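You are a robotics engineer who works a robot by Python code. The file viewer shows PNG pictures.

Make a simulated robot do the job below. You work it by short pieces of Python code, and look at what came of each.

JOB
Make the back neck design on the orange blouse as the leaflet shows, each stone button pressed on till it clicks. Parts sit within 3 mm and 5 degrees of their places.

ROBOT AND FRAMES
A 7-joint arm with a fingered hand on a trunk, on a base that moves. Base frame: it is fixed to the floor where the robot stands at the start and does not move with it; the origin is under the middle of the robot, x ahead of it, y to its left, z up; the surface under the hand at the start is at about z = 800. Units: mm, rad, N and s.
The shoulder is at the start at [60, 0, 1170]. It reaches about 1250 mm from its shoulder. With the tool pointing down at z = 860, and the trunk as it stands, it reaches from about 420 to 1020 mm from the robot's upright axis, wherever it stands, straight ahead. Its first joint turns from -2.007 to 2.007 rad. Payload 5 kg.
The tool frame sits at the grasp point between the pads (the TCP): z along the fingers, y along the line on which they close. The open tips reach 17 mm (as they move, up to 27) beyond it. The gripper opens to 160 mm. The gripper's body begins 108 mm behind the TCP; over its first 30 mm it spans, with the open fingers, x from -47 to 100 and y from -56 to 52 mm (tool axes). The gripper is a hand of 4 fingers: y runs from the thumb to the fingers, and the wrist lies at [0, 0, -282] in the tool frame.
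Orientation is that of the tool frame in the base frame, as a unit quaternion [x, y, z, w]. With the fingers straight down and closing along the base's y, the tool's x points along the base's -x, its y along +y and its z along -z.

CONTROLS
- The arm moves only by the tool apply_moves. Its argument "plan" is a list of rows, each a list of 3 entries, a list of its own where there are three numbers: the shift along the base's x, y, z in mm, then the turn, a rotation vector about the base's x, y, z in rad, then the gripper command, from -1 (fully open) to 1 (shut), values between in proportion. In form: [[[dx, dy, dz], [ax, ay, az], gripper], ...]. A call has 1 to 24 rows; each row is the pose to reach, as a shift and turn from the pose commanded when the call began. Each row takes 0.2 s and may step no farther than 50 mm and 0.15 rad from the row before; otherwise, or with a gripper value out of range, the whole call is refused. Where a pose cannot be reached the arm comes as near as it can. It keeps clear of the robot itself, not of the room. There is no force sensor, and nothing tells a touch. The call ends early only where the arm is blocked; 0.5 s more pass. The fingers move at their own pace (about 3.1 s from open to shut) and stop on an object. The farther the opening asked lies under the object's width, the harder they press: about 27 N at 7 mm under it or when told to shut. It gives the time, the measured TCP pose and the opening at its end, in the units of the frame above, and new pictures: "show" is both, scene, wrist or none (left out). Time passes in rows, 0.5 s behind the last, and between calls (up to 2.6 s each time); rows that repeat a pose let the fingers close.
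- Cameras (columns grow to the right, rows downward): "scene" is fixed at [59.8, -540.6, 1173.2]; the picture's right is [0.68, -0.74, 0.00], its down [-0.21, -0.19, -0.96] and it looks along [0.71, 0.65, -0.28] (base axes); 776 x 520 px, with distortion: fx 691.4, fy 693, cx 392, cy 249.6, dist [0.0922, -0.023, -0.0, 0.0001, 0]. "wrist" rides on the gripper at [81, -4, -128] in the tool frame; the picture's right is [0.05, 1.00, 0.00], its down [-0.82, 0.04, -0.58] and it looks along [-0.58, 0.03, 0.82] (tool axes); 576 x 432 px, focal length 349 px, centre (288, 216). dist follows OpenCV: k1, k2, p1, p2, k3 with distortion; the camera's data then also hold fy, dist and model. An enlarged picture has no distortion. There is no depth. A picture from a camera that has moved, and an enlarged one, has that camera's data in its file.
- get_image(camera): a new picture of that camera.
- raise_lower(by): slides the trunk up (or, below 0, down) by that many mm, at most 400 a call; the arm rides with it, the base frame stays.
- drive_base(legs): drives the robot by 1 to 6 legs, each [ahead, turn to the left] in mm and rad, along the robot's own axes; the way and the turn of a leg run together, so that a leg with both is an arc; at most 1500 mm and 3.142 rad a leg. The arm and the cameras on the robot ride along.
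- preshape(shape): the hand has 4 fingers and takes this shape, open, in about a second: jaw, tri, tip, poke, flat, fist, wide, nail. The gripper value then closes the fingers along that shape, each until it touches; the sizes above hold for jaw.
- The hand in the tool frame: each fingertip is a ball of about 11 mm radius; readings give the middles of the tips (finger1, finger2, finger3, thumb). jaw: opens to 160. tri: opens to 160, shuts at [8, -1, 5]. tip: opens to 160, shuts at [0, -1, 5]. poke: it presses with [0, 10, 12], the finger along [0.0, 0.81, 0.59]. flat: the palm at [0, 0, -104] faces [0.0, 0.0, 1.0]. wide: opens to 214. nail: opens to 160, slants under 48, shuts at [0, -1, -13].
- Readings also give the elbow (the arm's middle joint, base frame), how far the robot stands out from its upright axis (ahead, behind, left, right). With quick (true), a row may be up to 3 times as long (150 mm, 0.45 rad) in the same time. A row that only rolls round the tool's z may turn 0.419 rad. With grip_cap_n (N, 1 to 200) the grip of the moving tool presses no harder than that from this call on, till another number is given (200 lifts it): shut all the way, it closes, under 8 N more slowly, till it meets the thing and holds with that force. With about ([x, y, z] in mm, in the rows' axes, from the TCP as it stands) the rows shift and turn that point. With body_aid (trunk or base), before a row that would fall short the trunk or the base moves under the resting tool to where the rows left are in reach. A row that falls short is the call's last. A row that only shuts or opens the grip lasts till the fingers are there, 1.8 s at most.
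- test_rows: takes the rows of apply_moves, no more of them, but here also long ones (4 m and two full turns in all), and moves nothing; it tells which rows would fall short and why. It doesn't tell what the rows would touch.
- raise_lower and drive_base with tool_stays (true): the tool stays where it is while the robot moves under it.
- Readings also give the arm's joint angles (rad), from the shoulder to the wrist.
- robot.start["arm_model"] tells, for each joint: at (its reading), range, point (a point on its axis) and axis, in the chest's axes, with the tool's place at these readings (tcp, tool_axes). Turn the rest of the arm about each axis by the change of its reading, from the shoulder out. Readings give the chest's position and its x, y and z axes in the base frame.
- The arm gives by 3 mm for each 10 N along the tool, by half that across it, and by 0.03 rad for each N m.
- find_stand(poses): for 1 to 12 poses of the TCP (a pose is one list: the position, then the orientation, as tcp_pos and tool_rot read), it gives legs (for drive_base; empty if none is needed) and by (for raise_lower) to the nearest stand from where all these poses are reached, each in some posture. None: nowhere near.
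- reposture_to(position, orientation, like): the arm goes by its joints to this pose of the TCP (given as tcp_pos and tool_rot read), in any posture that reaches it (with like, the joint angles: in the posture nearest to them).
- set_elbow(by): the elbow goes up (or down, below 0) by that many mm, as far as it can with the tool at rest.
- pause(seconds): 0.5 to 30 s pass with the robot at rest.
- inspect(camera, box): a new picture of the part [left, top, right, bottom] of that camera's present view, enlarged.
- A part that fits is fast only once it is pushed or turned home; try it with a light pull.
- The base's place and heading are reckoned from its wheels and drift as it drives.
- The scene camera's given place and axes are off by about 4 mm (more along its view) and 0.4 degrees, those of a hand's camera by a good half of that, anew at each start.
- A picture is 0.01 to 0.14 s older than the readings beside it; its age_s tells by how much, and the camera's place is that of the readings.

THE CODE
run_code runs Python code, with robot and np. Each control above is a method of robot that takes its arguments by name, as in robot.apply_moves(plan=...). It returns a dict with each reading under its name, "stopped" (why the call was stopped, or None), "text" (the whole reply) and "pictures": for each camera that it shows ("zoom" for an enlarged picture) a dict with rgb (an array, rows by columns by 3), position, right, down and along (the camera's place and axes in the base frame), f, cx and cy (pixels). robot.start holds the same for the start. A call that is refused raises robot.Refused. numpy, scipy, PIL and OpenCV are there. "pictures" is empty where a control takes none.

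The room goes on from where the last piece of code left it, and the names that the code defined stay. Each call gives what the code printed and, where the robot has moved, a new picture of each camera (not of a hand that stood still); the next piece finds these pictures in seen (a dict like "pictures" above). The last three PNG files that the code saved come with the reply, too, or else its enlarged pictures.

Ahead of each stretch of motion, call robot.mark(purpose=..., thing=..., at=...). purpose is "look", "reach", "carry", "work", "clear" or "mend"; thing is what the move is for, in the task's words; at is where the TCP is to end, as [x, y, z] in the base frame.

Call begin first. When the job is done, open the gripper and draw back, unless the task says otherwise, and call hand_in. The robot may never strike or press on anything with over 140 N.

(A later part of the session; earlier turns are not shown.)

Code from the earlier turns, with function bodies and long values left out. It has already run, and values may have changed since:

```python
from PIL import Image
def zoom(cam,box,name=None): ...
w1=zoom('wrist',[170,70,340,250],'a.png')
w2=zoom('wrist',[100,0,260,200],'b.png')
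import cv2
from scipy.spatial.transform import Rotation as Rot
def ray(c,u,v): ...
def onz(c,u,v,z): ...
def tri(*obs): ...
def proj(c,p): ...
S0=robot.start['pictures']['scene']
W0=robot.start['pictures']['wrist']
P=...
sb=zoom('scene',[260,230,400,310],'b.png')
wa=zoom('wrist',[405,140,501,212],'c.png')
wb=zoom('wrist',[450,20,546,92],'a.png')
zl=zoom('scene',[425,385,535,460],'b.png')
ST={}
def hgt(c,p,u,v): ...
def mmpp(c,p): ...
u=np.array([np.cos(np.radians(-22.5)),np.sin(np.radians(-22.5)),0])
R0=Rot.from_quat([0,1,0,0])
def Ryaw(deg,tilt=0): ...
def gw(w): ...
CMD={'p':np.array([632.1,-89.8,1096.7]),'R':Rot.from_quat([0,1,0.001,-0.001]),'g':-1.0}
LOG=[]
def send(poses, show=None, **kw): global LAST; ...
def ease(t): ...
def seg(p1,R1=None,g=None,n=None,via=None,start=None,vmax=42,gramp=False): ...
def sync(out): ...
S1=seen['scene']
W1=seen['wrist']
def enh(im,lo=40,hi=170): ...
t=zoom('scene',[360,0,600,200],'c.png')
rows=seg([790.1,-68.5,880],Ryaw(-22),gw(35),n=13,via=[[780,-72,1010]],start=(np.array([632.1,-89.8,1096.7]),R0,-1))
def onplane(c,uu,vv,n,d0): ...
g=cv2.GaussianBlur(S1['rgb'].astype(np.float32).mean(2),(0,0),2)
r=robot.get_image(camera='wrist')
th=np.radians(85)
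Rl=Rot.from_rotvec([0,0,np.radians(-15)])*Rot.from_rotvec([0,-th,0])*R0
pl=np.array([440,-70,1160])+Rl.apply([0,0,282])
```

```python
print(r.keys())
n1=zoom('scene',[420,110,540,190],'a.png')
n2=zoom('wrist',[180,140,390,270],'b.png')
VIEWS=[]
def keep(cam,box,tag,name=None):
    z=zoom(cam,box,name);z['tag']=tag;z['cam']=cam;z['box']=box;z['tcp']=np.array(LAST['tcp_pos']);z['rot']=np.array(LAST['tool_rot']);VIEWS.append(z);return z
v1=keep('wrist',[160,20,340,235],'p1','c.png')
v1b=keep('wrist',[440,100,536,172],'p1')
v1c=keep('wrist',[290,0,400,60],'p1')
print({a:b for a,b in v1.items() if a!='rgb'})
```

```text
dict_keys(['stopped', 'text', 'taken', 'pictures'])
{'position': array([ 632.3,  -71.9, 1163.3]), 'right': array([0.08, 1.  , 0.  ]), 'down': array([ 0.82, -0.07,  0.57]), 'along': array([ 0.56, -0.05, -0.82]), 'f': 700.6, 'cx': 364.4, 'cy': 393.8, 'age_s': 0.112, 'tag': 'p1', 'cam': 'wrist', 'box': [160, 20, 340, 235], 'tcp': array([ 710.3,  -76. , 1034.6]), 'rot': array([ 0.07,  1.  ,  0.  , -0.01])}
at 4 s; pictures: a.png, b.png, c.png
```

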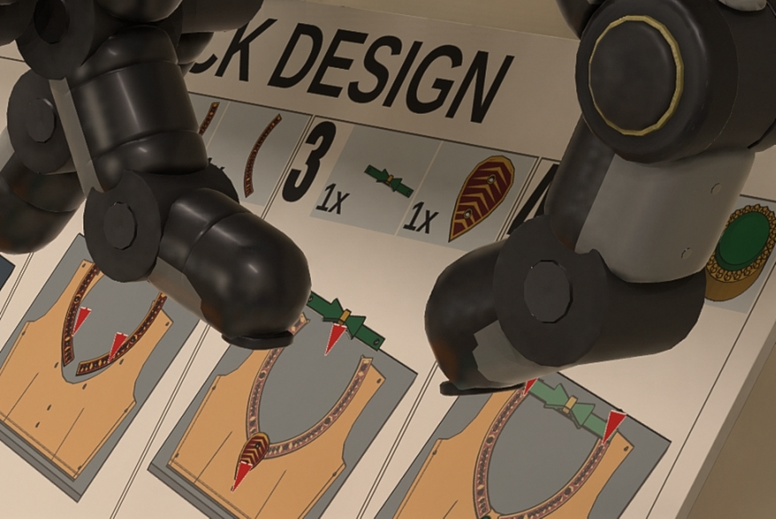

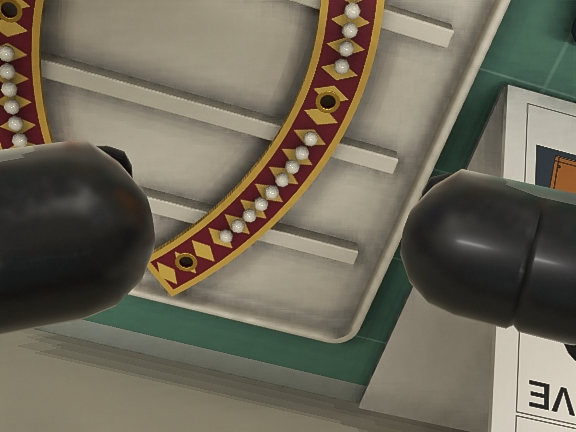

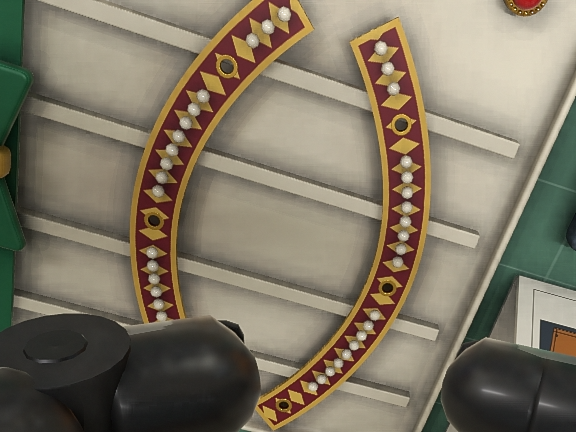

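```python
robot.mark(purpose='look',thing='what blocked the arm above the table',at=[690,-125,1090])
r=send(seg([690,-125,1090],Rl,gw(35)),show='wrist')
print(r['text'])
LK=r['pictures']['wrist']
```

```text
t 8.5 tcp [691.1, -125.9, 1091.5] err [ 1.1 -0.9  1.5] roterr(mrad) [-1.05  2.75  2.1 ] w 35.6 tips [-0.2, 28.6, -12.7] [-0.6, -31.0, -13.6]
time_s: 8.5
tcp_pos: [691.1, -125.9, 1091.5]
tool_rot: [0.095, 0.732, -0.088, 0.669]
grip_width: 35.6
shape: nail
fingertips: [[31.0, 120.3, -11.1], [-0.2, 28.6, -12.7], [-29.9, 120.2, -11.5], [-0.6, -31.0, -13.6]]
joint angles: [-0.539, 0.714, -0.756, 2.543, 0.119, -1.374, -1.112]
elbow: [375.5, 153.4, 1528.1]
joints allow a turn about the tool's z of: [6.283, -2.967]
trunk travel left (down, up): [-525.0, 465.0]
robot x, y, heading: [-2.1, 0.9, -0.004]
stands out: [729.0, 310.0, 350.0, 350.0]
chest position: [0.3, -0.9, 1169.5]
chest axes: [[1.0, 0.0, -0.0001], [0.0, 1.0, -0.0002], [0.0001, 0.0002, 1.0]]
at 8 s; pictures: scene, wrist
```

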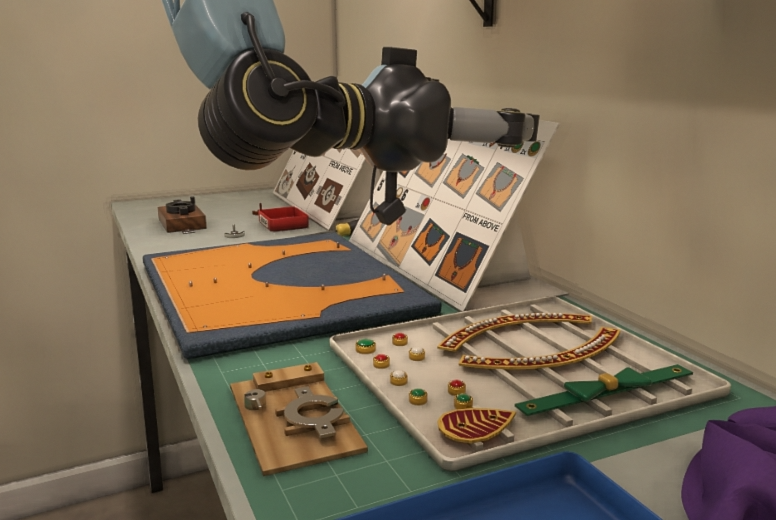

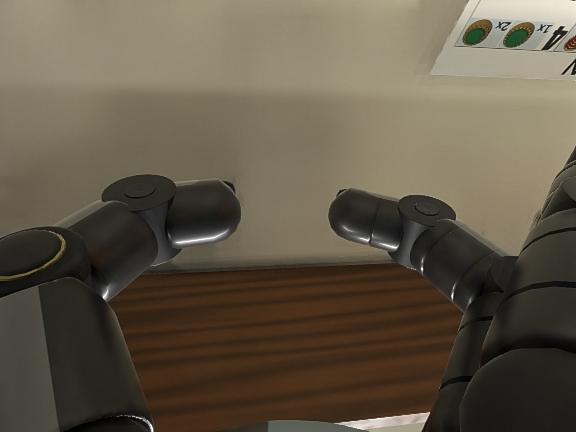

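```python
S2=seen['scene']
k1=zoom('wrist',[300,330,460,432],'a.png')
k2=zoom('scene',[140,0,520,230],'b.png')
for d0 in (960,975,990):
    a=onplane(LK,170,273,u,d0);b=onplane(LK,390,263,u,d0);print(a,b)
    zz=(a[2]+b[2])/2
    for q in [(340,423),(428,412)]:
        p=onz(LK,*q,zz);print('  front',p,p@u)
print(onplane(S2,488,25,u,975))
AM=robot.start['arm_model']
def fk(q,chest=np.array([0.3,-1.0,1169.3])):
    pts=[np.array(p,float) for p in AM['point']]+[np.array(AM['tcp'],float)];ax=[np.array(a,float) for a in AM['axis']]
    T=np.array(AM['tool_axes'],float).T
    for i in range(7):
        Rr=Rot.from_rotvec(ax[i]/np.linalg.norm(ax[i])*(q[i]-AM['at'][i]))
        for j in range(i+1,8):pts[j]=pts[i]+Rr.apply(pts[j]-pts[i])
        for j in range(i+1,7):ax[j]=Rr.apply(ax[j])
        T=Rr.as_matrix()@T
    return np.array(pts)+chest,np.array(ax),T
pp,ax,T=fk(r['joint angles']);print(pp,ax[5]);print([proj(S2,p) for p in pp[4:]],mmpp(S2,pp[5]))
pp,ax,T=fk(LOG[0]['joint angles']);print(pp,pp@u,ax[5])
```

```text
[ 899.3  -337.49 1345.91] [1025.47  -32.9  1346.6 ]
  front [ 756.45  -78.28 1346.25] 728.8269450456213
  front [ 790.87    3.1  1346.25] 729.4849149304414
[ 911.84 -346.43 1357.95] [1042.68  -30.55 1358.67]
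  front [ 763.69  -77.61 1358.31] 735.2559647275788
  front [ 799.38    6.78 1358.31] 735.9383295269954
[ 924.37 -355.37 1370.  ] [1059.89  -28.2  1370.74]
  front [ 770.92  -76.95 1370.37] 741.6849844095361
  front [ 807.9    10.47 1370.37] 742.3917441235494
[1146.8   220.81 1210.65]
[[  60.2    -1.   1069.4 ]
 [  60.19   -0.99 1169.4 ]
 [ 144.39   49.34 1282.5 ]
 [ 376.35  153.6  1526.06]
 [ 419.46   84.4  1395.82]
 [ 419.47  -56.68 1116.07]
 [ 486.89  -74.4  1109.77]
 [ 690.83 -128.2  1090.47]] [ 0.19  0.88 -0.44]
[array([ 128.05, -241.24]), array([256.06, 118.66]), array([330.04, 122.04]), array([506.75, 129.32])] 0.8454909323843133
[[  60.2    -1.   1069.4 ]
 [  60.2    -1.   1169.4 ]
 [ 130.67  -30.83 1298.08]
 [ 332.94  -99.5  1578.02]
 [ 473.71  -99.25 1516.41]
 [ 714.49  -81.06 1316.78]
 [ 713.84  -80.72 1246.78]
 [ 711.58  -79.79 1034.99]] [ 56.    56.   132.52 345.68 475.64 691.13 690.39 687.95] [-0.07  1.    0.01]
at 8 s; pictures: a.png, b.png
```

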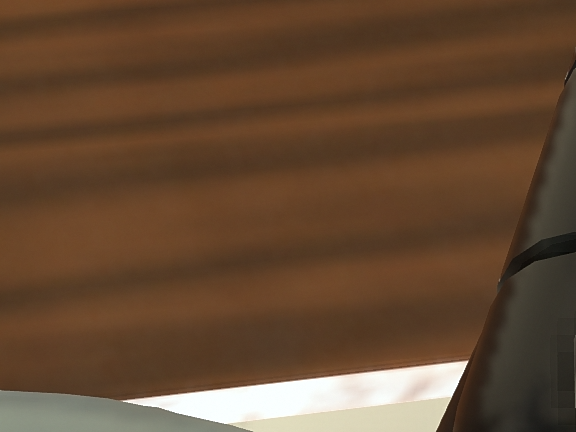

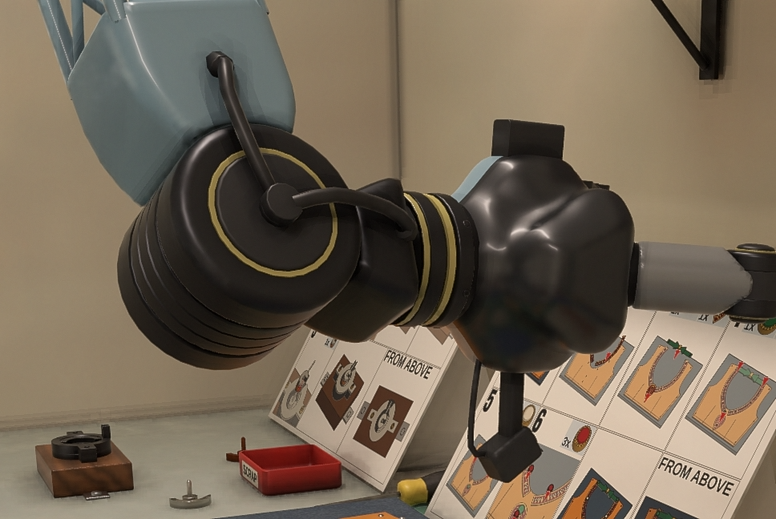

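```python
v=np.array([-u[1],u[0],0])
def uv(p): p=np.array(p);return np.array([p@u,p@v,p[2]])
e1=zoom('scene',[500,100,600,170],'a.png')
e2=zoom('wrist',[400,20,496,92],'b.png')
e3=zoom('scene',[430,260,570,330],'c.png')
p,e=tri((S2,558,122),(LK,431,74));print(uv(p),e)
p,e=tri((S0,464,311),(W0,345,195),(W1,365,157));print(uv(p),e)
for k,o in P.items(): print(k,uv(tri(*o)[0]))
for k,o in ST.items(): print(k,uv(o))
```

```text
[ 893.82  319.7  1068.01] [5.354719509440048, 5.354719509439924]
[738.19 303.93 820.84] [0.15787781231619633, 0.7502253383583911, 0.7301777775753929]
A1 [681.68 217.96 827.85]
A2 [762.03 238.85 828.09]
A3 [854.15 204.74 827.91]
B1 [682.36 136.64 826.46]
B2 [763.43 115.63 826.73]
B3 [854.77 149.27 827.35]
bow1 [657.57  38.11 825.45]
bow2 [851.15  37.96 826.42]
G [567.02 251.8  826.41]
R1 [613.74 251.75 826.48]
R2 [567.85 206.14 825.47]
W1 [614.2  205.59 826.05]
W2 [568.16 159.44 824.92]
R3 [614.42 112.38 825.39]
g2 [604.86  82.97 825.12]
leaf_lo [404.09 525.54 837.5 ]
leaf_hi [439.28 525.73 837.5 ]
L1 [503.77 576.87 837.5 ]
L2 [573.69 625.62 837.5 ]
L3 [672.53 626.49 837.5 ]
R1 [504.01 475.45 837.5 ]
R2 [573.88 428.59 837.5 ]
R3 [672.41 430.04 837.5 ]
at 8 s; pictures: a.png, b.png, c.png
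```

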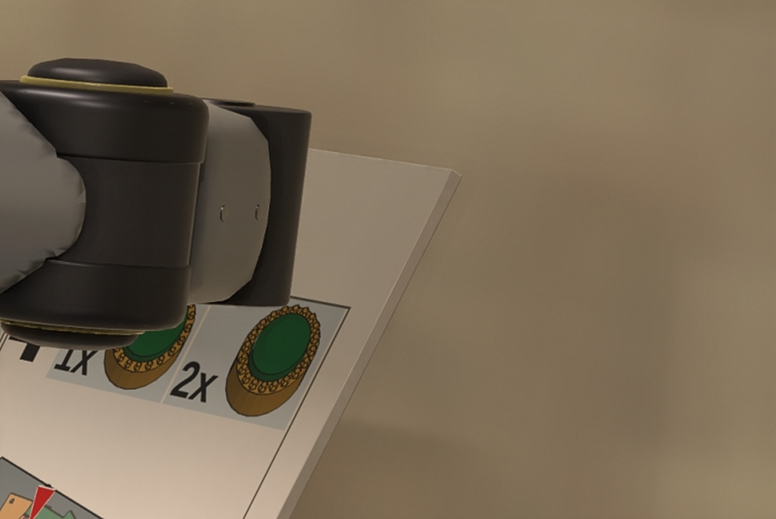

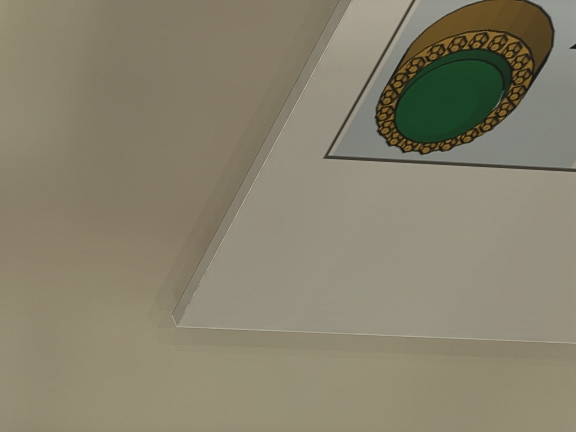

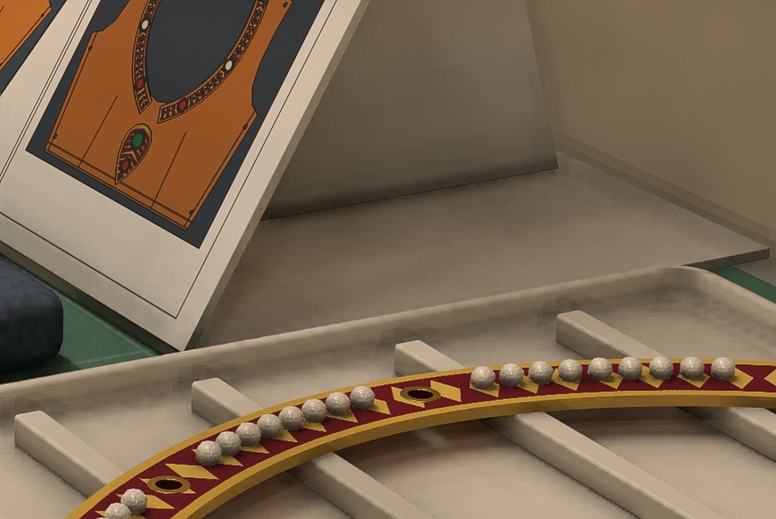

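```python
robot.mark(purpose='reach',thing='left neck band',at=[799,-72.5,875])
r=robot.preshape(shape='jaw')
r=send(seg([799,-72.5,875],Ryaw(-25.5),gw(36),via=[[740,-110,960]]))
print(r['text'])
v2=keep('wrist',[190,0,390,150],'p2','a.png')
v2b=keep('wrist',[170,130,370,280],'p2','b.png')
s2=keep('scene',[470,220,620,345],'p2','c.png')
```

```text
t 13.5 tcp [799.6, -75.7, 876.1] err [ 0.6 -3.2  1.1] roterr(mrad) [2.39 1.51 1.21] w 35.0 tips [-0.2, 27.8, 6.7] [0.3, -31.0, 4.3]
time_s: 13.5
tcp_pos: [799.6, -75.7, 876.1]
tool_rot: [0.22, 0.975, 0.001, -0.001]
grip_width: 35.0
shape: jaw
fingertips: [[30.1, 28.0, 6.0], [-0.2, 27.8, 6.7], [-30.9, 28.6, 6.3], [0.3, -31.0, 4.3]]
joint angles: [0.243, 0.855, 0.209, 1.559, -0.23, 0.752, -1.059]
elbow: [452.3, -87.5, 1461.1]
joints allow a turn about the tool's z of: [4.887, -2.443]
trunk travel left (down, up): [-525.0, 465.0]
robot x, y, heading: [-2.1, 0.9, -0.004]
stands out: [872.0, 310.0, 350.0, 350.0]
chest position: [0.2, -1.1, 1169.5]
chest axes: [[1.0, -0.0001, 0.0], [0.0001, 1.0, 0.0], [0.0, 0.0, 1.0]]
at 13 s; pictures: scene, wrist, a.png, b.png, c.png
```

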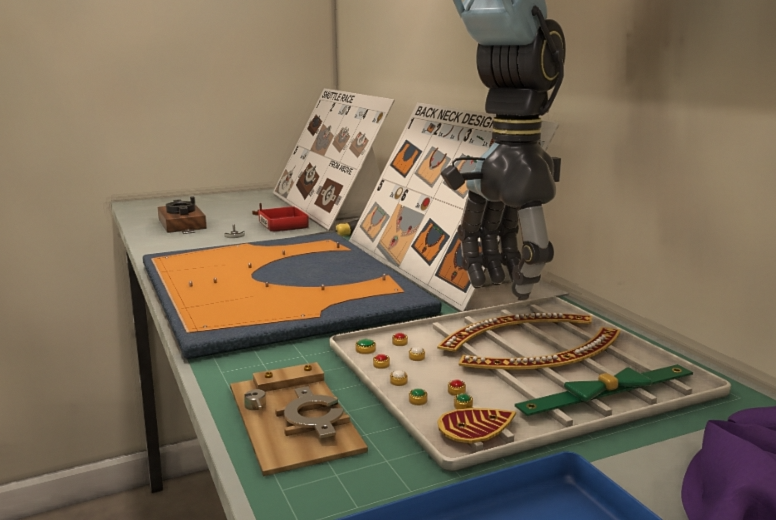

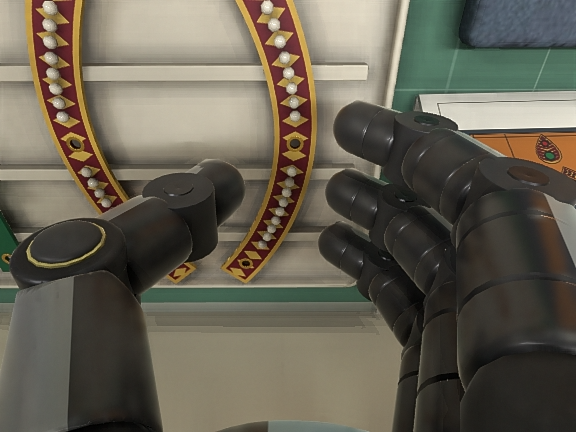

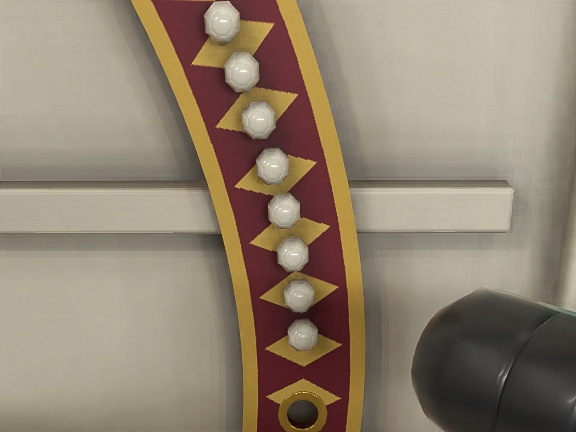

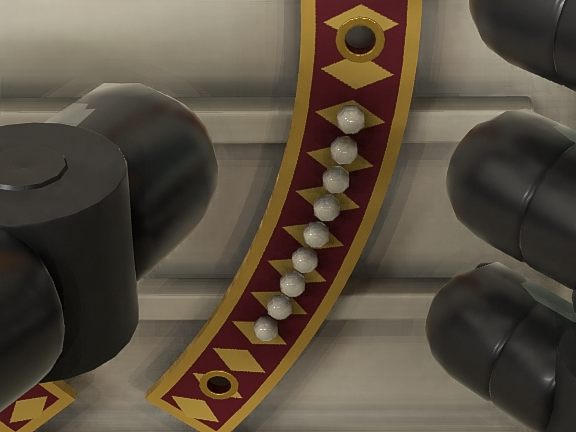

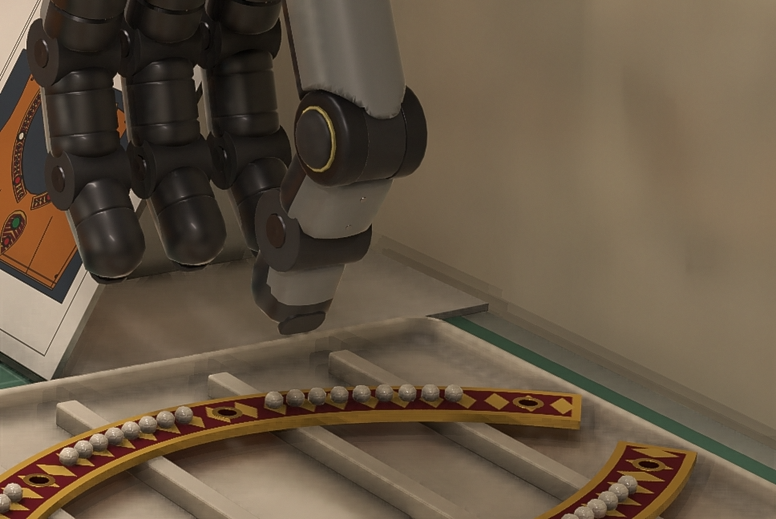

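```python
from scipy.ndimage import map_coordinates
from scipy.optimize import least_squares
def ortho(c,p,half=8,res=0.05,ex=None,ey=None):
    n=int(2*half/res);a=(np.arange(n)-(n-1)/2)*res
    X,Y=np.meshgrid(a,a)
    ex=-v if ex is None else ex; ey=-u if ey is None else ey   # picture right=-v, down=-u
    Pw=np.array(p)+X[...,None]*ex+Y[...,None]*ey
    q=proj(c,Pw.reshape(-1,3)).reshape(n,n,2).astype(np.float32)
    return cv2.remap(c['rgb'],q[...,0],q[...,1],cv2.INTER_CUBIC)
def sample(c,Pw):
    q=proj(c,Pw.reshape(-1,3))
    im=c['rgb'].astype(np.float32)
    return np.stack([map_coordinates(im[...,k],[q[:,1],q[:,0]],order=1,mode='nearest') for k in range(3)],-1).reshape(Pw.shape[:-1]+(3,))
TH=np.linspace(0,2*np.pi,72,endpoint=False);CS=np.stack([np.cos(TH),np.sin(TH),0*TH],-1)
def ringscore(c,p,radii,dr=0.25):
    s=0
    for r_ in radii:
        a=sample(c,p+CS*(r_-dr));b=sample(c,p+CS*(r_+dr))
        s+=np.sqrt(np.linalg.norm(a-b,axis=-1)+1).mean()
    return s
from scipy.optimize import minimize
def fitring(c,p,radii=(3.1,5.0),rng=0.8,dr=0.25):
    p=np.array(p,float)
    best=max(((ringscore(c,p+[a,b,0],radii,dr),a,b) for a in np.arange(-rng,rng+.01,0.2) for b in np.arange(-rng,rng+.01,0.2)))
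    x0=np.array([best[1],best[2],0.])
    o=minimize(lambda x:-ringscore(c,p+[x[0],x[1],0],np.array(radii)*(1+x[2]/5),dr),x0,method='Nelder-Mead',options=dict(xatol=0.005,fatol=1e-3,initial_simplex=[x0,x0+[.1,0,0],x0+[0,.1,0],x0+[0,0,.1]]))
    return p+[o.x[0],o.x[1],0],1+o.x[2]/5
def show_ring(c,p,radii,half=8,res=0.08):
    im=ortho(c,p,half,res).copy();n=im.shape[0]
    for r_ in radii:
        for t in TH[::3]:cv2.circle(im,(int(round((n-1)/2+r_/res*np.cos(t))),int(round((n-1)/2+r_/res*np.sin(t)))),1,(0,255,255),-1)
    return im
def tile(ims,cols):
    h=max(i.shape[0] for i in ims);w=max(i.shape[1] for i in ims);rows=(len(ims)+cols-1)//cols
    o=np.zeros((h*rows,w*cols,3),np.uint8)
    for k,i in enumerate(ims):o[k//cols*h:k//cols*h+i.shape[0],k%cols*w:k%cols*w+i.shape[1]]=i
    return o
p=onz(v2b,360,39,827.5)
for r_ in np.arange(2.4,5.8,0.2):print(round(r_,1),round(ringscore(v2b,p,[r_],0.12),2),end='; ')
v2c=keep('wrist',[30,100,126,172],'p2')
v2d=keep('wrist',[200,225,296,297],'p2')
v2e=keep('wrist',[247,108,343,180],'p2')
Image.fromarray(tile([v2c['rgb'],v2d['rgb'],v2e['rgb']],2)).save('a.png')
```

```text
2.4 2.83; 2.6 4.19; 2.8 7.4; 3.0 7.4; 3.2 3.85; 3.4 3.13; 3.6 2.01; 3.8 2.07; 4.0 3.37; 4.2 3.65; 4.4 5.06; 4.6 6.75; 4.8 3.88; 5.0 2.47; 5.2 1.83; 5.4 1.66; 5.6 1.78;
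at 13 s; pictures: a.png
```

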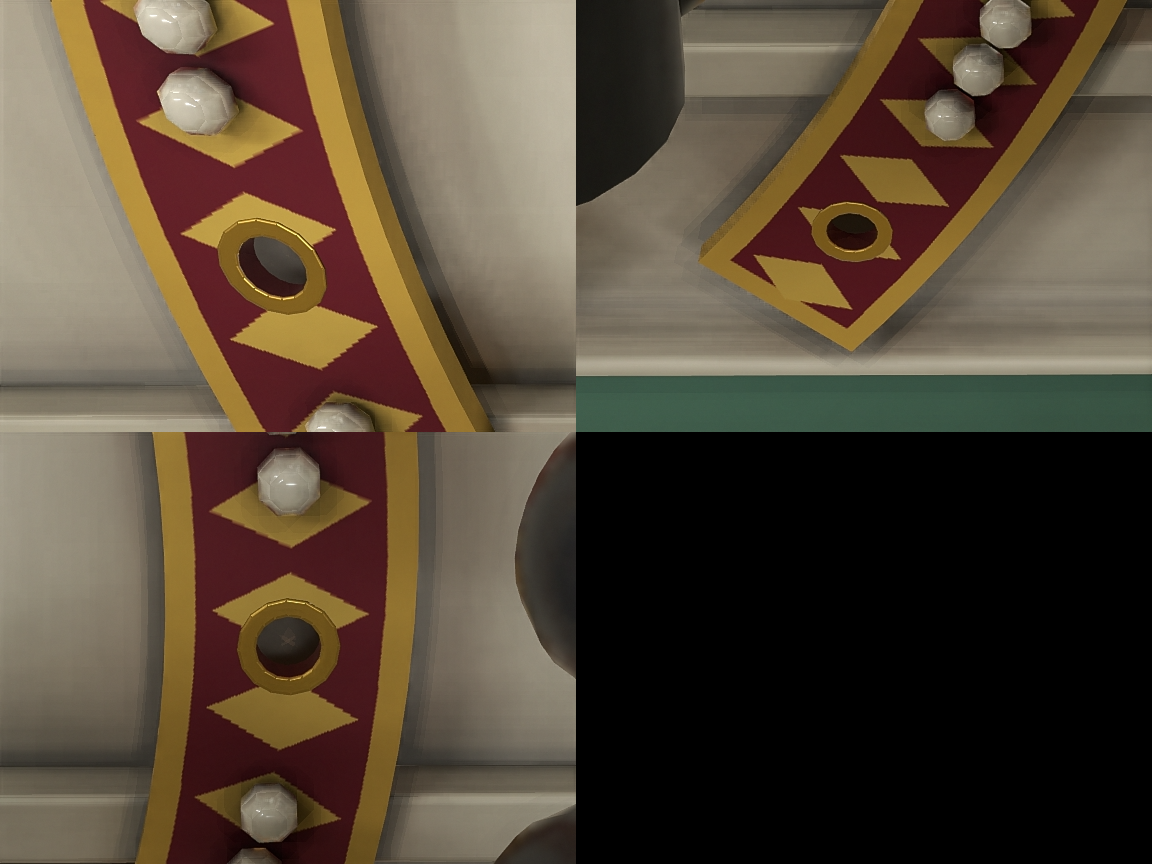

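```python
RR=(2.9,4.55)
OBS=[]  # (point name, pose key, camera dict, pixel)
ims=[]
def addring(name,key,c,px,z=827.5,**k):
    p,s=fitring(c,onz(c,*px,z),RR,**k);q=proj(c,p)
    OBS.append((name,key,c,q));ims.append(show_ring(c,p,np.array(RR)*s));print(name,key,uv(p),round(s,3),q)
    return p
for n_,px in dict(A1=(414.5,156),A2=(381.5,296),A3=(264.5,392),B1=(262,86),B2=(168,209),B3=(176,360)).items():addring(n_,'p0',w1,px)
for n_,px in dict(bow1=(254,93),bow2=(177,407)).items():addring(n_,'p0',w2,px)
for n_,px in dict(A1=(401,125),B1=(227,66),B2=(153.5,219)).items():addring(n_,'p1',v1,px)
for n_,px in dict(A2=(327,102),A3=(186,261)).items():addring(n_,'p1',n2,px)
addring('B2','p2',v2c,(272,266));addring('A3','p2',v2d,(276,231));addring('A2','p2',v2e,(288.5,215))
Image.fromarray(tile(ims,6)).save('a.png')
sA=keep('scene',[430,300,560,387],'S','b.png');sB=keep('scene',[560,300,700,394],'S','c.png')
```

```text
A1 p0 [681.57 218.16 827.5 ] 1.04 [414.72 155.85]
A2 p0 [762.36 238.89 827.5 ] 1.031 [381.08 296.08]
A3 p0 [853.21 204.86 827.5 ] 1.037 [264.   391.84]
B1 p0 [681.67 136.44 827.5 ] 1.05 [261.35  85.69]
B2 p0 [762.59 115.77 827.5 ] 1.026 [167.33 209.43]
B3 p0 [853.37 149.81 827.5 ] 1.051 [176.02 360.25]
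bow1 p0 [656.73  38.78 827.5 ] 1.049 [253.73  93.44]
bow2 p0 [848.53  38.77 827.5 ] 1.045 [176.96 406.5 ]
A1 p1 [683.   216.83 827.5 ] 1.043 [400.83 124.27]
B1 p1 [683.14 135.54 827.5 ] 1.048 [226.38  66.11]
B2 p1 [763.57 114.99 827.5 ] 1.032 [153.5  220.42]
A2 p1 [763.22 237.48 827.5 ] 1.03 [327.37 101.5 ]
A3 p1 [853.51 203.69 827.5 ] 1.044 [185.65 261.57]
B2 p2 [762.32 124.9  827.5 ] 0.974 [271.69 266.45]
A3 p2 [848.67 209.91 827.5 ] 0.996 [275.25 231.08]
A2 p2 [762.07 242.28 827.5 ] 1.018 [287.9  213.69]
at 13 s; pictures: a.png, b.png, c.png
```

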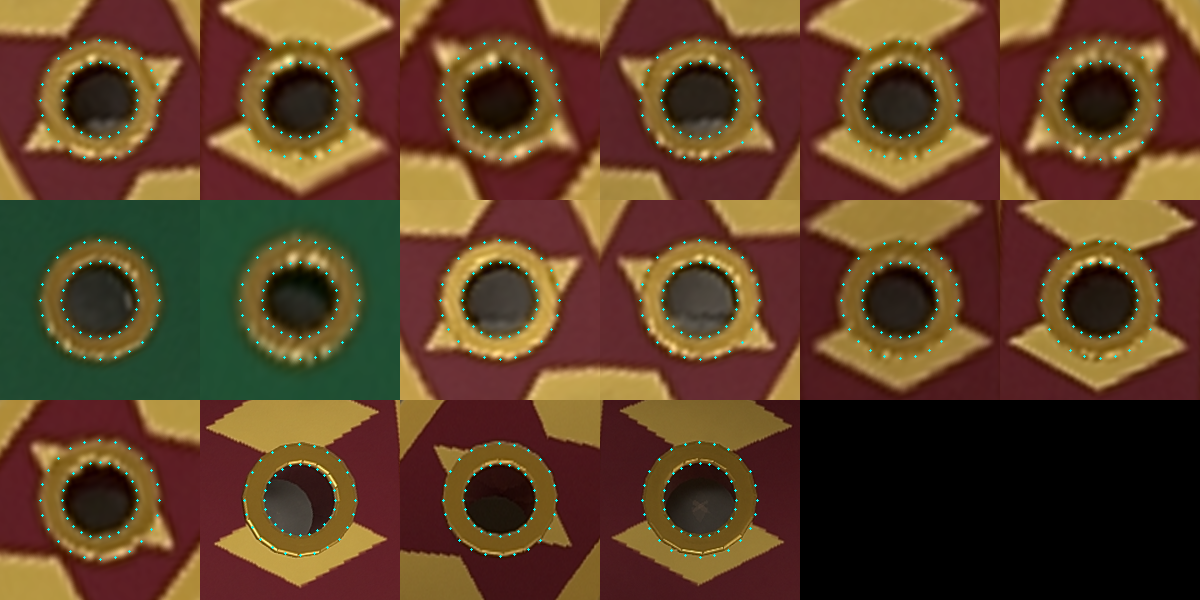

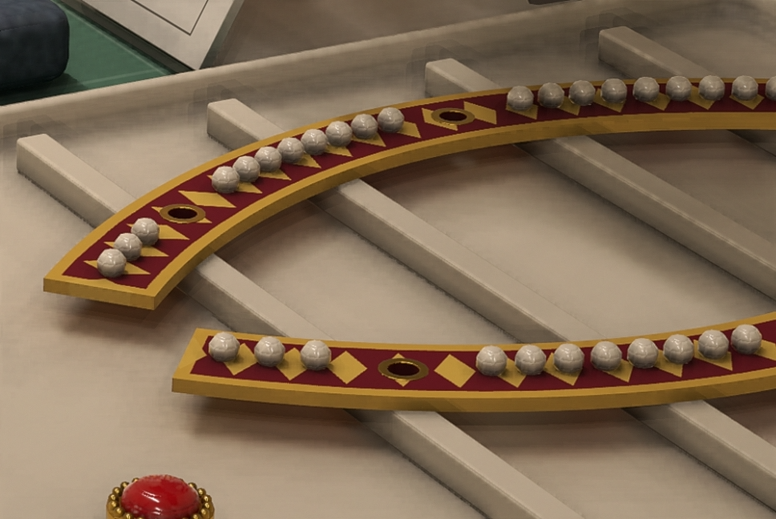

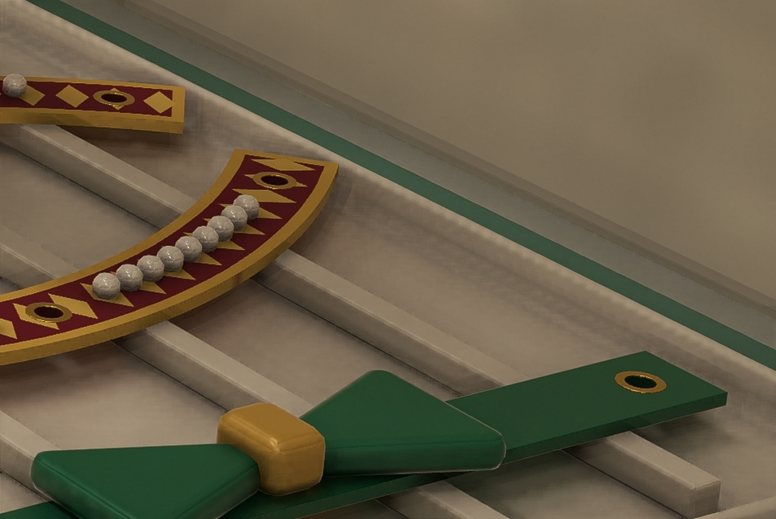

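```python
ims=[]
for n_,px in dict(A1=(182,213),A2=(452,116),B1=(404,369)).items():addring(n_,'S',sA,px,rng=0.6,dr=0.4)
for n_,px in dict(A3=(114,98),B2=(48,312),B3=(274,180),bow2=(641,382)).items():addring(n_,'S',sB,px,rng=0.6,dr=0.4)
addring('bow1','S',zl,(745,144),rng=0.6,dr=0.4)
OBS+= [('R3tip','S',sb,np.array([687,281.])),('R3tip','p0',wa,np.array([305,373.])),('pinR','S',sb,np.array([755,367.])),('pinR','p0',wa,np.array([125,263.])),
       ('pin2','S',sb,np.array([237,510.])),('pin2','p0',wb,np.array([244,202.]))]
Image.fromarray(tile(ims,4)).save('a.png');Image.fromarray(v1b['rgb']).save('b.png')
def camM(c): return np.array([c['right'],c['down'],c['along']],float).T
def adj(c,d,dp=None):
    M=camM(c);M2=M@Rot.from_rotvec(d[3:6]/1000).as_matrix();pos=c['position']+M@d[:3]
    if dp is not None:
        Rn=Rot.from_rotvec(dp[3:6]/1000).as_matrix();M2=Rn@M2;pos=pos+dp[:3]
    o=dict(c);o.update(position=pos,right=M2[:,0],down=M2[:,1],along=M2[:,2]);return o
def BA(OBS,flat=(),sp=0.3,sr=1.0,extra=None,verbose=True):
    names=sorted({o[0] for o in OBS});keys=sorted({o[1] for o in OBS if o[1]!='S'})
    X0=[]
    for n_ in names:
        ob=[o for o in OBS if o[0]==n_]
        X0.append(tri(*[(o[2],*o[3]) for o in ob])[0] if len({o[1] for o in ob})>1 else onz(ob[0][2],*ob[0][3],820))
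    x0=np.r_[np.zeros(12+6*len(keys)),np.ravel(X0)]
    def un(x): return x[:6],x[6:12],dict(zip(keys,x[12:12+6*len(keys)].reshape(-1,6))),dict(zip(names,x[12+6*len(keys):].reshape(-1,3)))
    def res(x):
        dw,ds,dp,X=un(x);r=[]
        for n_,k,c,q in OBS:
            cc=adj(c,ds) if k=='S' else adj(c,dw,dp[k])
            r+=list((proj(cc,X[n_])-q)/(c['f']*(0.00025 if k=='S' else 0.0005)))
        r+=list(dw/[2,2,2,3.5,3.5,3.5])+list(ds/[4,4,6,6,6,6])
        for k in keys:r+=list(dp[k]/[sp,sp,sp,sr,sr,sr])
        for grp in flat:
            zs=np.array([X[n_][2] for n_ in grp if n_ in X]);r+=list((zs-zs.mean())/0.15)
        if extra: r+=list(extra(dw,ds,dp,X))
        return np.array(r)
    o=least_squares(res,x0);dw,ds,dp,X=un(o.x)
    sd=np.sqrt(np.diag(np.linalg.inv(o.jac.T@o.jac)));sdw,sds,_,sX=un(sd)
    if verbose:
        print('cost',2*o.cost,'n',len(o.fun)-len(x0));print('dw',dw,'+-',sdw);print('ds',ds,'+-',sds)
        for k in keys:print(k,dp[k])
        for n_ in names:print(n_,X[n_],uv(X[n_])[:2],'+-',sX[n_])
        print('res',np.round(o.fun[:2*len(OBS)],1))
    return dw,ds,dp,X
FL=[['A1','A2','A3','B1','B2','B3','bow1','bow2'],['pinR','pin2']]
DW,DS,DP,X=BA(OBS,FL)
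```

```text
A1 S [681.36 218.19 827.5 ] 1.069 [181.89 213.08]
A2 S [763.74 240.03 827.5 ] 1.042 [452.28 115.71]
B1 S [681.49 134.81 827.5 ] 1.01 [402.79 368.61]
A3 S [856.48 205.95 827.5 ] 1.061 [113.58  97.59]
B2 S [763.71 114.42 827.5 ] 1.03 [ 48.11 311.7 ]
B3 S [856.39 149.73 827.5 ] 1.074 [274.03 180.01]
bow2 S [851.28  36.58 827.5 ] 1.064 [639.8  381.55]
bow1 S [655.81  35.08 827.5 ] 1.062 [744.33 144.08]
cost 29.459417042212944 n 37
dw [ 2.11  1.68 -0.27  0.78  1.68  1.13] +- [1.45 1.58 1.72 1.97 2.01 2.43]
ds [-0.85  5.63 -7.67 -3.95  1.72  2.42] +- [2.29 2.05 2.02 1.28 2.51 1.46]
p0 [-0.2  -0.39 -0.04 -1.74  0.84 -0.34]
p1 [ 0.25  0.59 -0.14  2.43 -0.75  0.55]
p2 [-0.03 -0.18  0.21 -0.69 -0.06 -0.24]
A1 [719.41 -56.31 813.44] [686.19 223.29] +- [1.4  1.45 1.98]
A2 [805.04 -68.49 813.42] [769.97 244.8 ] +- [1.4  1.48 1.98]
A3 [ 878.59 -137.13  813.39] [864.19 209.53] +- [1.44 1.44 1.98]
B1 [ 687.02 -134.76  813.46] [686.3  138.41] +- [1.33 1.38 1.98]
B2 [ 756.33 -186.55  813.43] [770.15 117.09] +- [1.32 1.35 1.97]
B3 [ 856.76 -189.97  813.41] [864.24 152.36] +- [1.43 1.4  1.98]
R3tip [796.56 148.87 831.86] [678.95 442.37] +- [1.76 1.93 2.11]
bow1 [ 624.36 -218.33  813.44] [660.38  37.22] +- [1.3  1.34 1.97]
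bow2 [ 808.05 -294.38  813.45] [859.2   37.25] +- [1.38 1.3  1.98]
pin2 [615.36 129.85 822.27] [518.83 355.46] +- [1.68 1.73 2.05]
pinR [776.07 105.26 822.28] [676.71 394.24] +- [1.65 1.77 2.05]
res [-0.4 -0.2 -0.1  0.   0.1  0.3 -0.8 -0.2 -0.  -0.1 -0.1 -0.1  0.1 -0.   0.2 -0.   0.3  0.1  0.6  0.2  0.8  0.  -0.3 -0.2 -0.3 -0.1 -0.3  0.1 -0.1  0.1  0.2
  0.  -0.1  0.  -0.1 -0.1 -0.2  0.3 -0.4 -0.2  0.3  0.1 -0.  -0.2  0.1  0.1  0.1  0.   0.7  0.   0.5 -0.3 -0.3  0.1 -0.2  0.2 -0.2 -0.1 -0.1  0. ]
at 13 s; pictures: a.png, b.png
```

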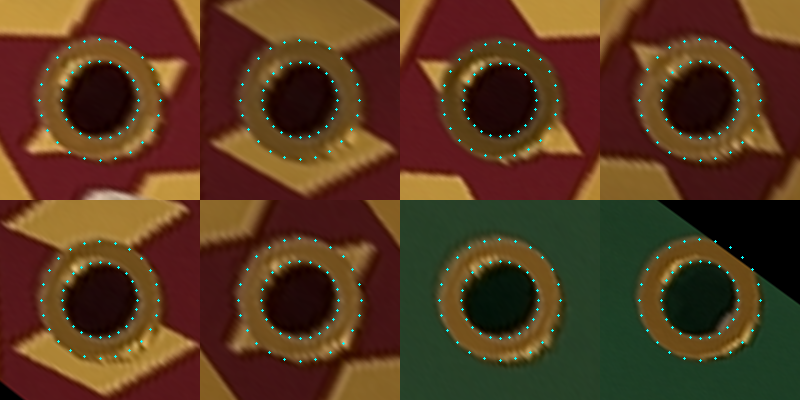

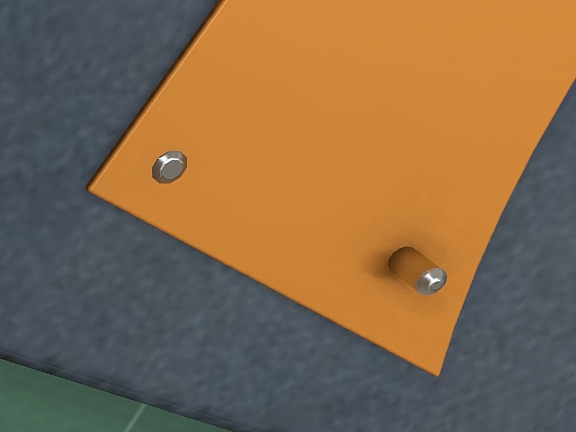

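```python
OBS+=[('pinR','p1',v1b,np.array([170,167.])),('R3tip','p1',v1b,np.array([433.5,282.]))]
def tipsW(out): return np.array(out['tcp_pos'])+Rot.from_quat(out['tool_rot']).apply(out['fingertips'])
def sil(c,p,rad,n=60):
    d=p-c['position'];L=np.linalg.norm(d);d/=L;a=np.cross(d,[0.3,0.2,1]);a/=np.linalg.norm(a);b=np.cross(d,a)
    t=np.linspace(0,2*np.pi,n,endpoint=False);rr=rad*np.sqrt(1-(rad/L)**2)
    return proj(c,p-d*rad**2/L+rr*(np.cos(t)[:,None]*a+np.sin(t)[:,None]*b))
def dots(im,q,col,r=1):
    for x,y in np.atleast_2d(q):
        if abs(x)<5000 and abs(y)<5000:cv2.circle(im,(int(round(x)),int(round(y))),r,col,-1)
f1=keep('wrist',[300,90,440,195],'p2');f2=keep('wrist',[300,180,440,285],'p2');f3=keep('wrist',[160,140,280,230],'p2');f4=keep('scene',[455,250,555,317],'p2')
ims=[]
for c in (f1,f2,f3,f4):
    im=c['rgb'].copy()
    for p in tipsW(LAST):
        dots(im,sil(c,p,11),(255,0,0));dots(im,sil(adj(c,DW if c['cam']=='wrist' else DS),p,11),(0,255,0))
    ims.append(im)
Image.fromarray(tile(ims[:3],2)).save('a.png');Image.fromarray(ims[3]).save('b.png')
print(robot.pause.__doc__)
```

```text
None
at 13 s; pictures: a.png, b.png
```

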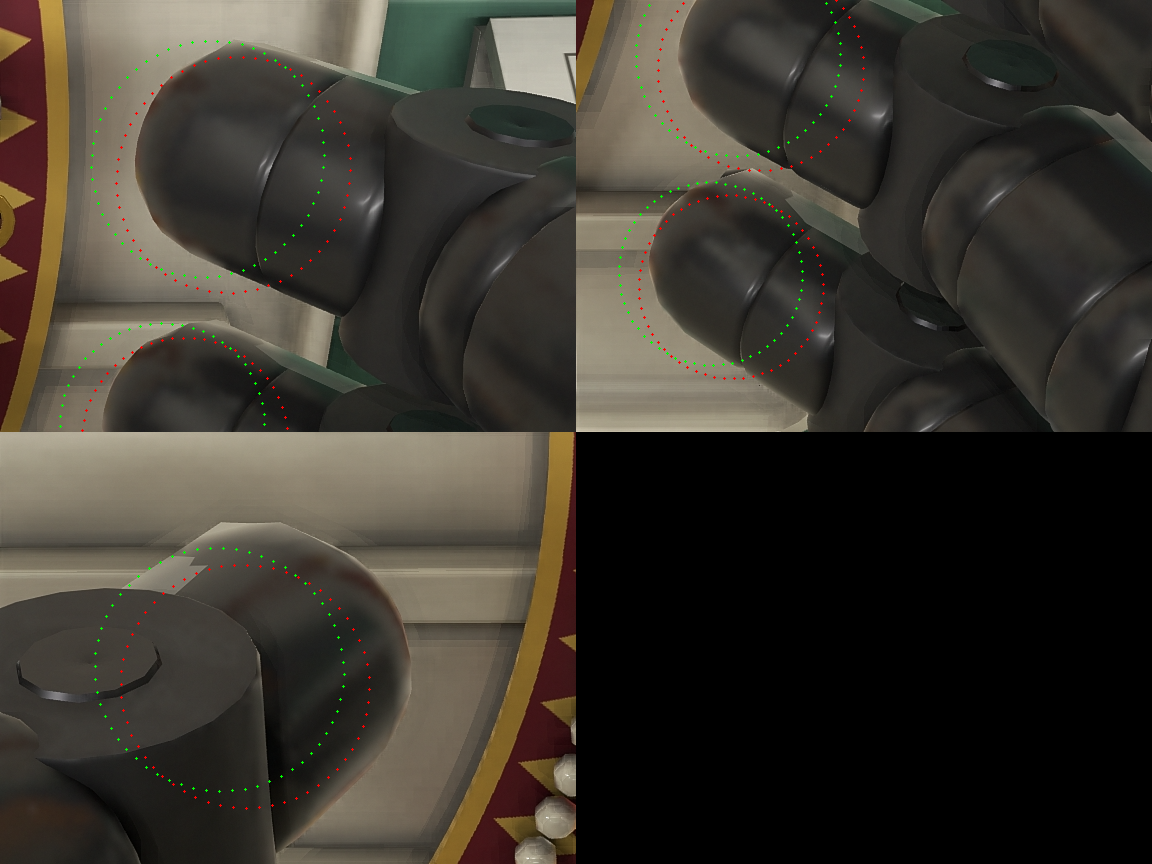

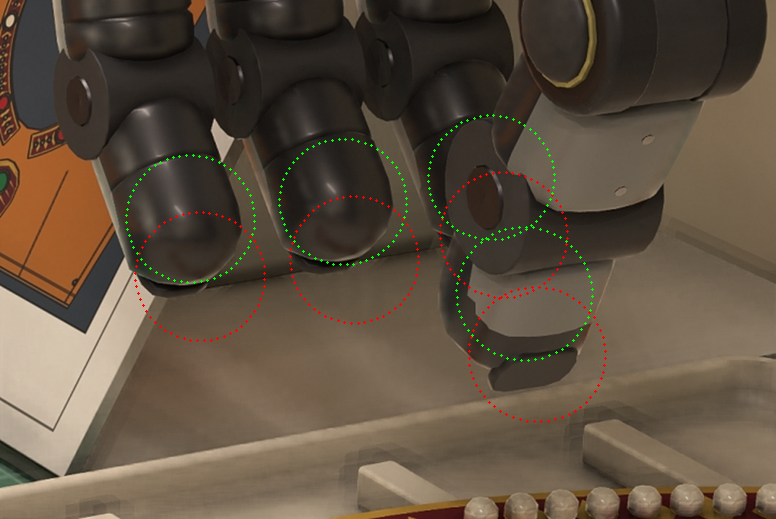

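```python
TW=tipsW(LAST)
FO=[(f1,TW[0],(247,160)),(f2,TW[2],(161,266)),(f3,TW[3],(264,240)),(f4,TW[0],(180,222)),(f4,TW[1],(333,202)),(f4,TW[3],(519,297))]
def extra(dw,ds,dp,X):
    r=[]
    for c,p,q in FO:
        cc=adj(c,dw if c['cam']=='wrist' else ds)
        r+=list((proj(cc,p)-q)*mmpp(cc,p)/0.6)
    return r
DW,DS,DP,X=BA(OBS,FL,extra=extra)
print(np.round(extra(DW,DS,DP,X),1))
def SC(c): return adj(c,DS)
def WR(c): return adj(c,DW)
zt_=X['A2'][2]
c=SC(sA)
p=onz(c,153,296,zt_-0.3);print('band thick',p[2]-hgt(c,p,153,309));p=onz(c,173,378,zt_-0.3);print('band thick',p[2]-hgt(c,p,173,392))
c=SC(sB);p=onz(c,727,392,zt_-0.3);print('bow thick',p[2]-hgt(c,p,727,405))
c=SC(zl);p=onz(c,624,347,zt_-3.3);print('rail h',p[2]-hgt(c,p,624,392))
c=WR(v2);print('band w',uv(onz(c,243,420,zt_)),uv(onz(c,363,420,zt_)))
c=WR(v2e);print('band w',uv(onz(c,164,210,zt_)),uv(onz(c,415,210,zt_)))
print('rail2',uv(onz(WR(v2),400,187,zt_-3.3)),uv(onz(WR(v2),400,231,zt_-3.3)))
print('rail3',uv(onz(WR(v2b),440,112,zt_-3.3)),uv(onz(WR(v2b),440,143,zt_-3.3)))
print('rail4',uv(onz(WR(v2b),380,290,zt_-3.3)),uv(onz(WR(v2b),380,317,zt_-3.3)))
Image.fromarray(ortho(WR(seen['wrist']),X['A2'],110,0.25)).save('a.png')
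```

```text
cost 47.379259087062245 n 53
dw [-1.38  2.22 -0.9   2.75  2.02  1.5 ] +- [0.44 0.43 0.71 1.64 1.54 2.26]
ds [ 1.69  5.32 -7.84 -3.72  0.72  2.9 ] +- [1.95 1.17 1.7  1.26 2.13 1.39]
p0 [-0.35 -0.32  0.03 -1.05  1.22 -0.01]
p1 [ 0.26  0.74 -0.43  2.48 -0.32  0.44]
p2 [ 0.03 -0.29  0.4  -1.2  -0.35 -0.24]
A1 [718.   -59.39 815.28] [686.07 219.89] +- [0.53 0.42 0.48]
A2 [803.17 -71.56 815.29] [769.42 241.25] +- [0.54 0.37 0.48]
A3 [ 876.25 -139.84  815.23] [863.07 206.13] +- [0.67 0.42 0.49]
B1 [ 685.74 -137.55  815.3 ] [686.18 135.34] +- [0.54 0.44 0.49]
B2 [ 754.71 -189.08  815.24] [769.62 114.13] +- [0.59 0.43 0.48]
B3 [ 854.62 -192.46  815.25] [863.22 149.24] +- [0.73 0.45 0.49]
R3tip [794.98 145.53 833.65] [678.77 438.68] +- [0.92 0.8  0.73]
bow1 [ 623.29 -220.88  815.28] [660.37  34.46] +- [0.64 0.56 0.5 ]
bow2 [ 806.16 -296.47  815.26] [858.25  34.6 ] +- [0.81 0.52 0.5 ]
pin2 [614.35 126.38 824.12] [519.22 351.86] +- [0.73 0.8  0.63]
pinR [774.45 101.68 824.14] [676.59 390.31] +- [0.77 0.64 0.63]
res [-0.6 -0.2 -0.4 -0.2  0.   0.1 -0.8 -0.2  0.1 -0.3 -0.1 -0.   0.1 -0.1 -0.   0.   0.7 -0.   0.7  0.1  0.9  0.  -0.  -0.2 -0.   0.1 -0.4  0.3 -0.2  0.2  0.3
 -0.   0.3  0.1  0.3 -0.  -0.   0.3 -0.5 -0.   0.2  0.1 -0.1 -0.2 -0.  -0.   0.1  0.1  0.4 -0.2  1.8 -0.1  0.2  0.1 -0.3  0.1 -0.5 -0.2 -0.3  0.1  0.3 -0.1
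 -1.1 -0. ]
[-1.1  0.   0.1  1.  -0.6 -0.6  0.3 -0.3  0.2  0.6 -1.3 -0.3]
band thick 2.886963868585781
band thick 2.992327045548109
bow thick 2.8740841360038303
rail h 6.980121171751648
band w [770.27 229.76 815.29] [770.34 253.88 815.29]
band w [768.53 229.77 815.29] [768.59 253.87 815.29]
rail2 [727.15 258.81 811.99] [734.71 259.3  811.99]
rail3 [786.95 258.99 811.99] [794.48 259.41 811.99]
rail4 [834.68 247.21 811.99] [843.02 247.39 811.99]
at 13 s; pictures: a.png
```

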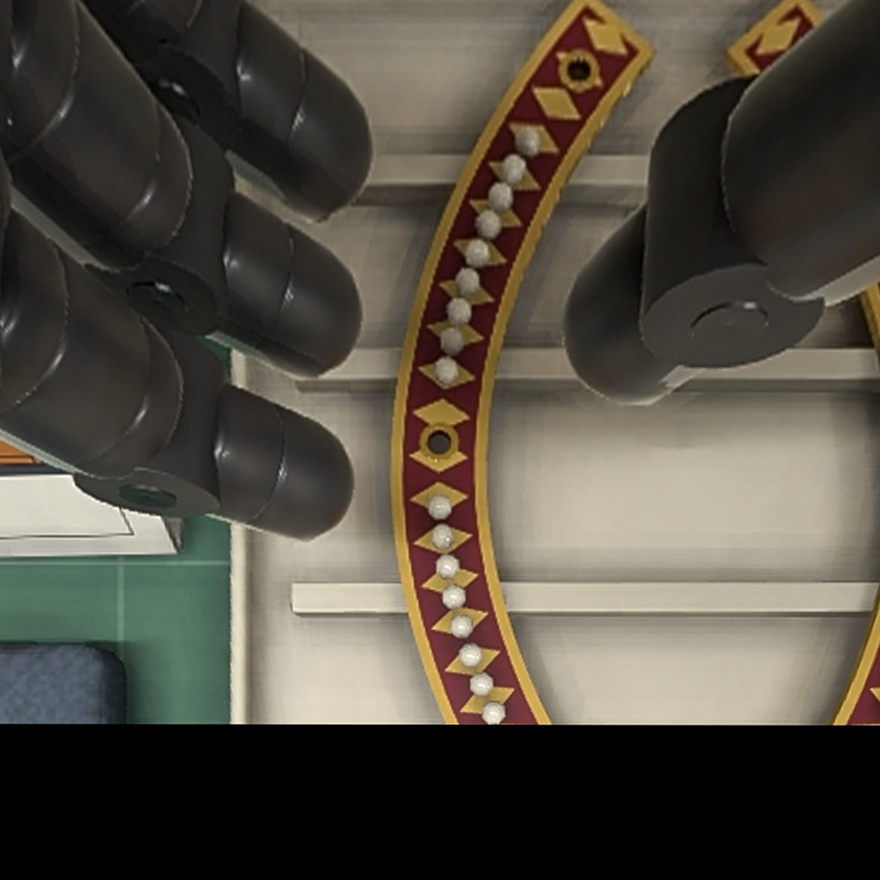

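```python
def totool(p,out=None):
    out=out or LAST
    return Rot.from_quat(out['tool_rot']).inv().apply(np.array(p)-out['tcp_pos'])
def fromtool(p,out=None):
    out=out or LAST
    return Rot.from_quat(out['tool_rot']).apply(p)+out['tcp_pos']
p,e=tri((WR(f1),520,125),(SC(f4),80,97));print('distal cap f1',totool(p),e)
im=f4['rgb'][170:420,90:640]
im=cv2.resize(np.clip(im.astype(float)*2.0,0,255).astype(np.uint8),None,fx=2,fy=2,interpolation=cv2.INTER_CUBIC)
Image.fromarray(im).save('a.png')
im=n1['rgb'][220:420,180:580]
im=cv2.resize(np.clip(im.astype(float)*2.0,0,255).astype(np.uint8),None,fx=2.5,fy=2.5,interpolation=cv2.INTER_CUBIC)
Image.fromarray(im).save('b.png')
tx=Rot.from_quat(LAST['tool_rot']).apply([1,0,0]);t0=np.array(LAST['tcp_pos'])@tx
for nm,q,xx in [('thumb nail L',(494,389),6),('thumb nail R',(572,372),-6),('thumb nail topL',(488,372),6),('thumb nail topR',(577,350),-6),('f1 nail low',(165,297),35),('f1 nail tip',(205,287),26),('f2 low',(315,272),5)]:
    print(nm,totool(onplane(SC(f4),*q,tx,t0+xx)))
```

```text
distal cap f1 [ 40.98  46.22 -12.41] [0.17417959251212714, 0.17417959251218243]
thumb nail L [  6.   -35.22  18.52]
thumb nail R [ -6.   -39.68  15.68]
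thumb nail topL [  6.   -33.17  16.24]
thumb nail topR [ -6.   -40.74  11.46]
f1 nail low [35.   24.   18.05]
f1 nail tip [26.   26.03 18.08]
f2 low [ 5.   24.48 17.6 ]
at 13 s; pictures: a.png, b.png
```

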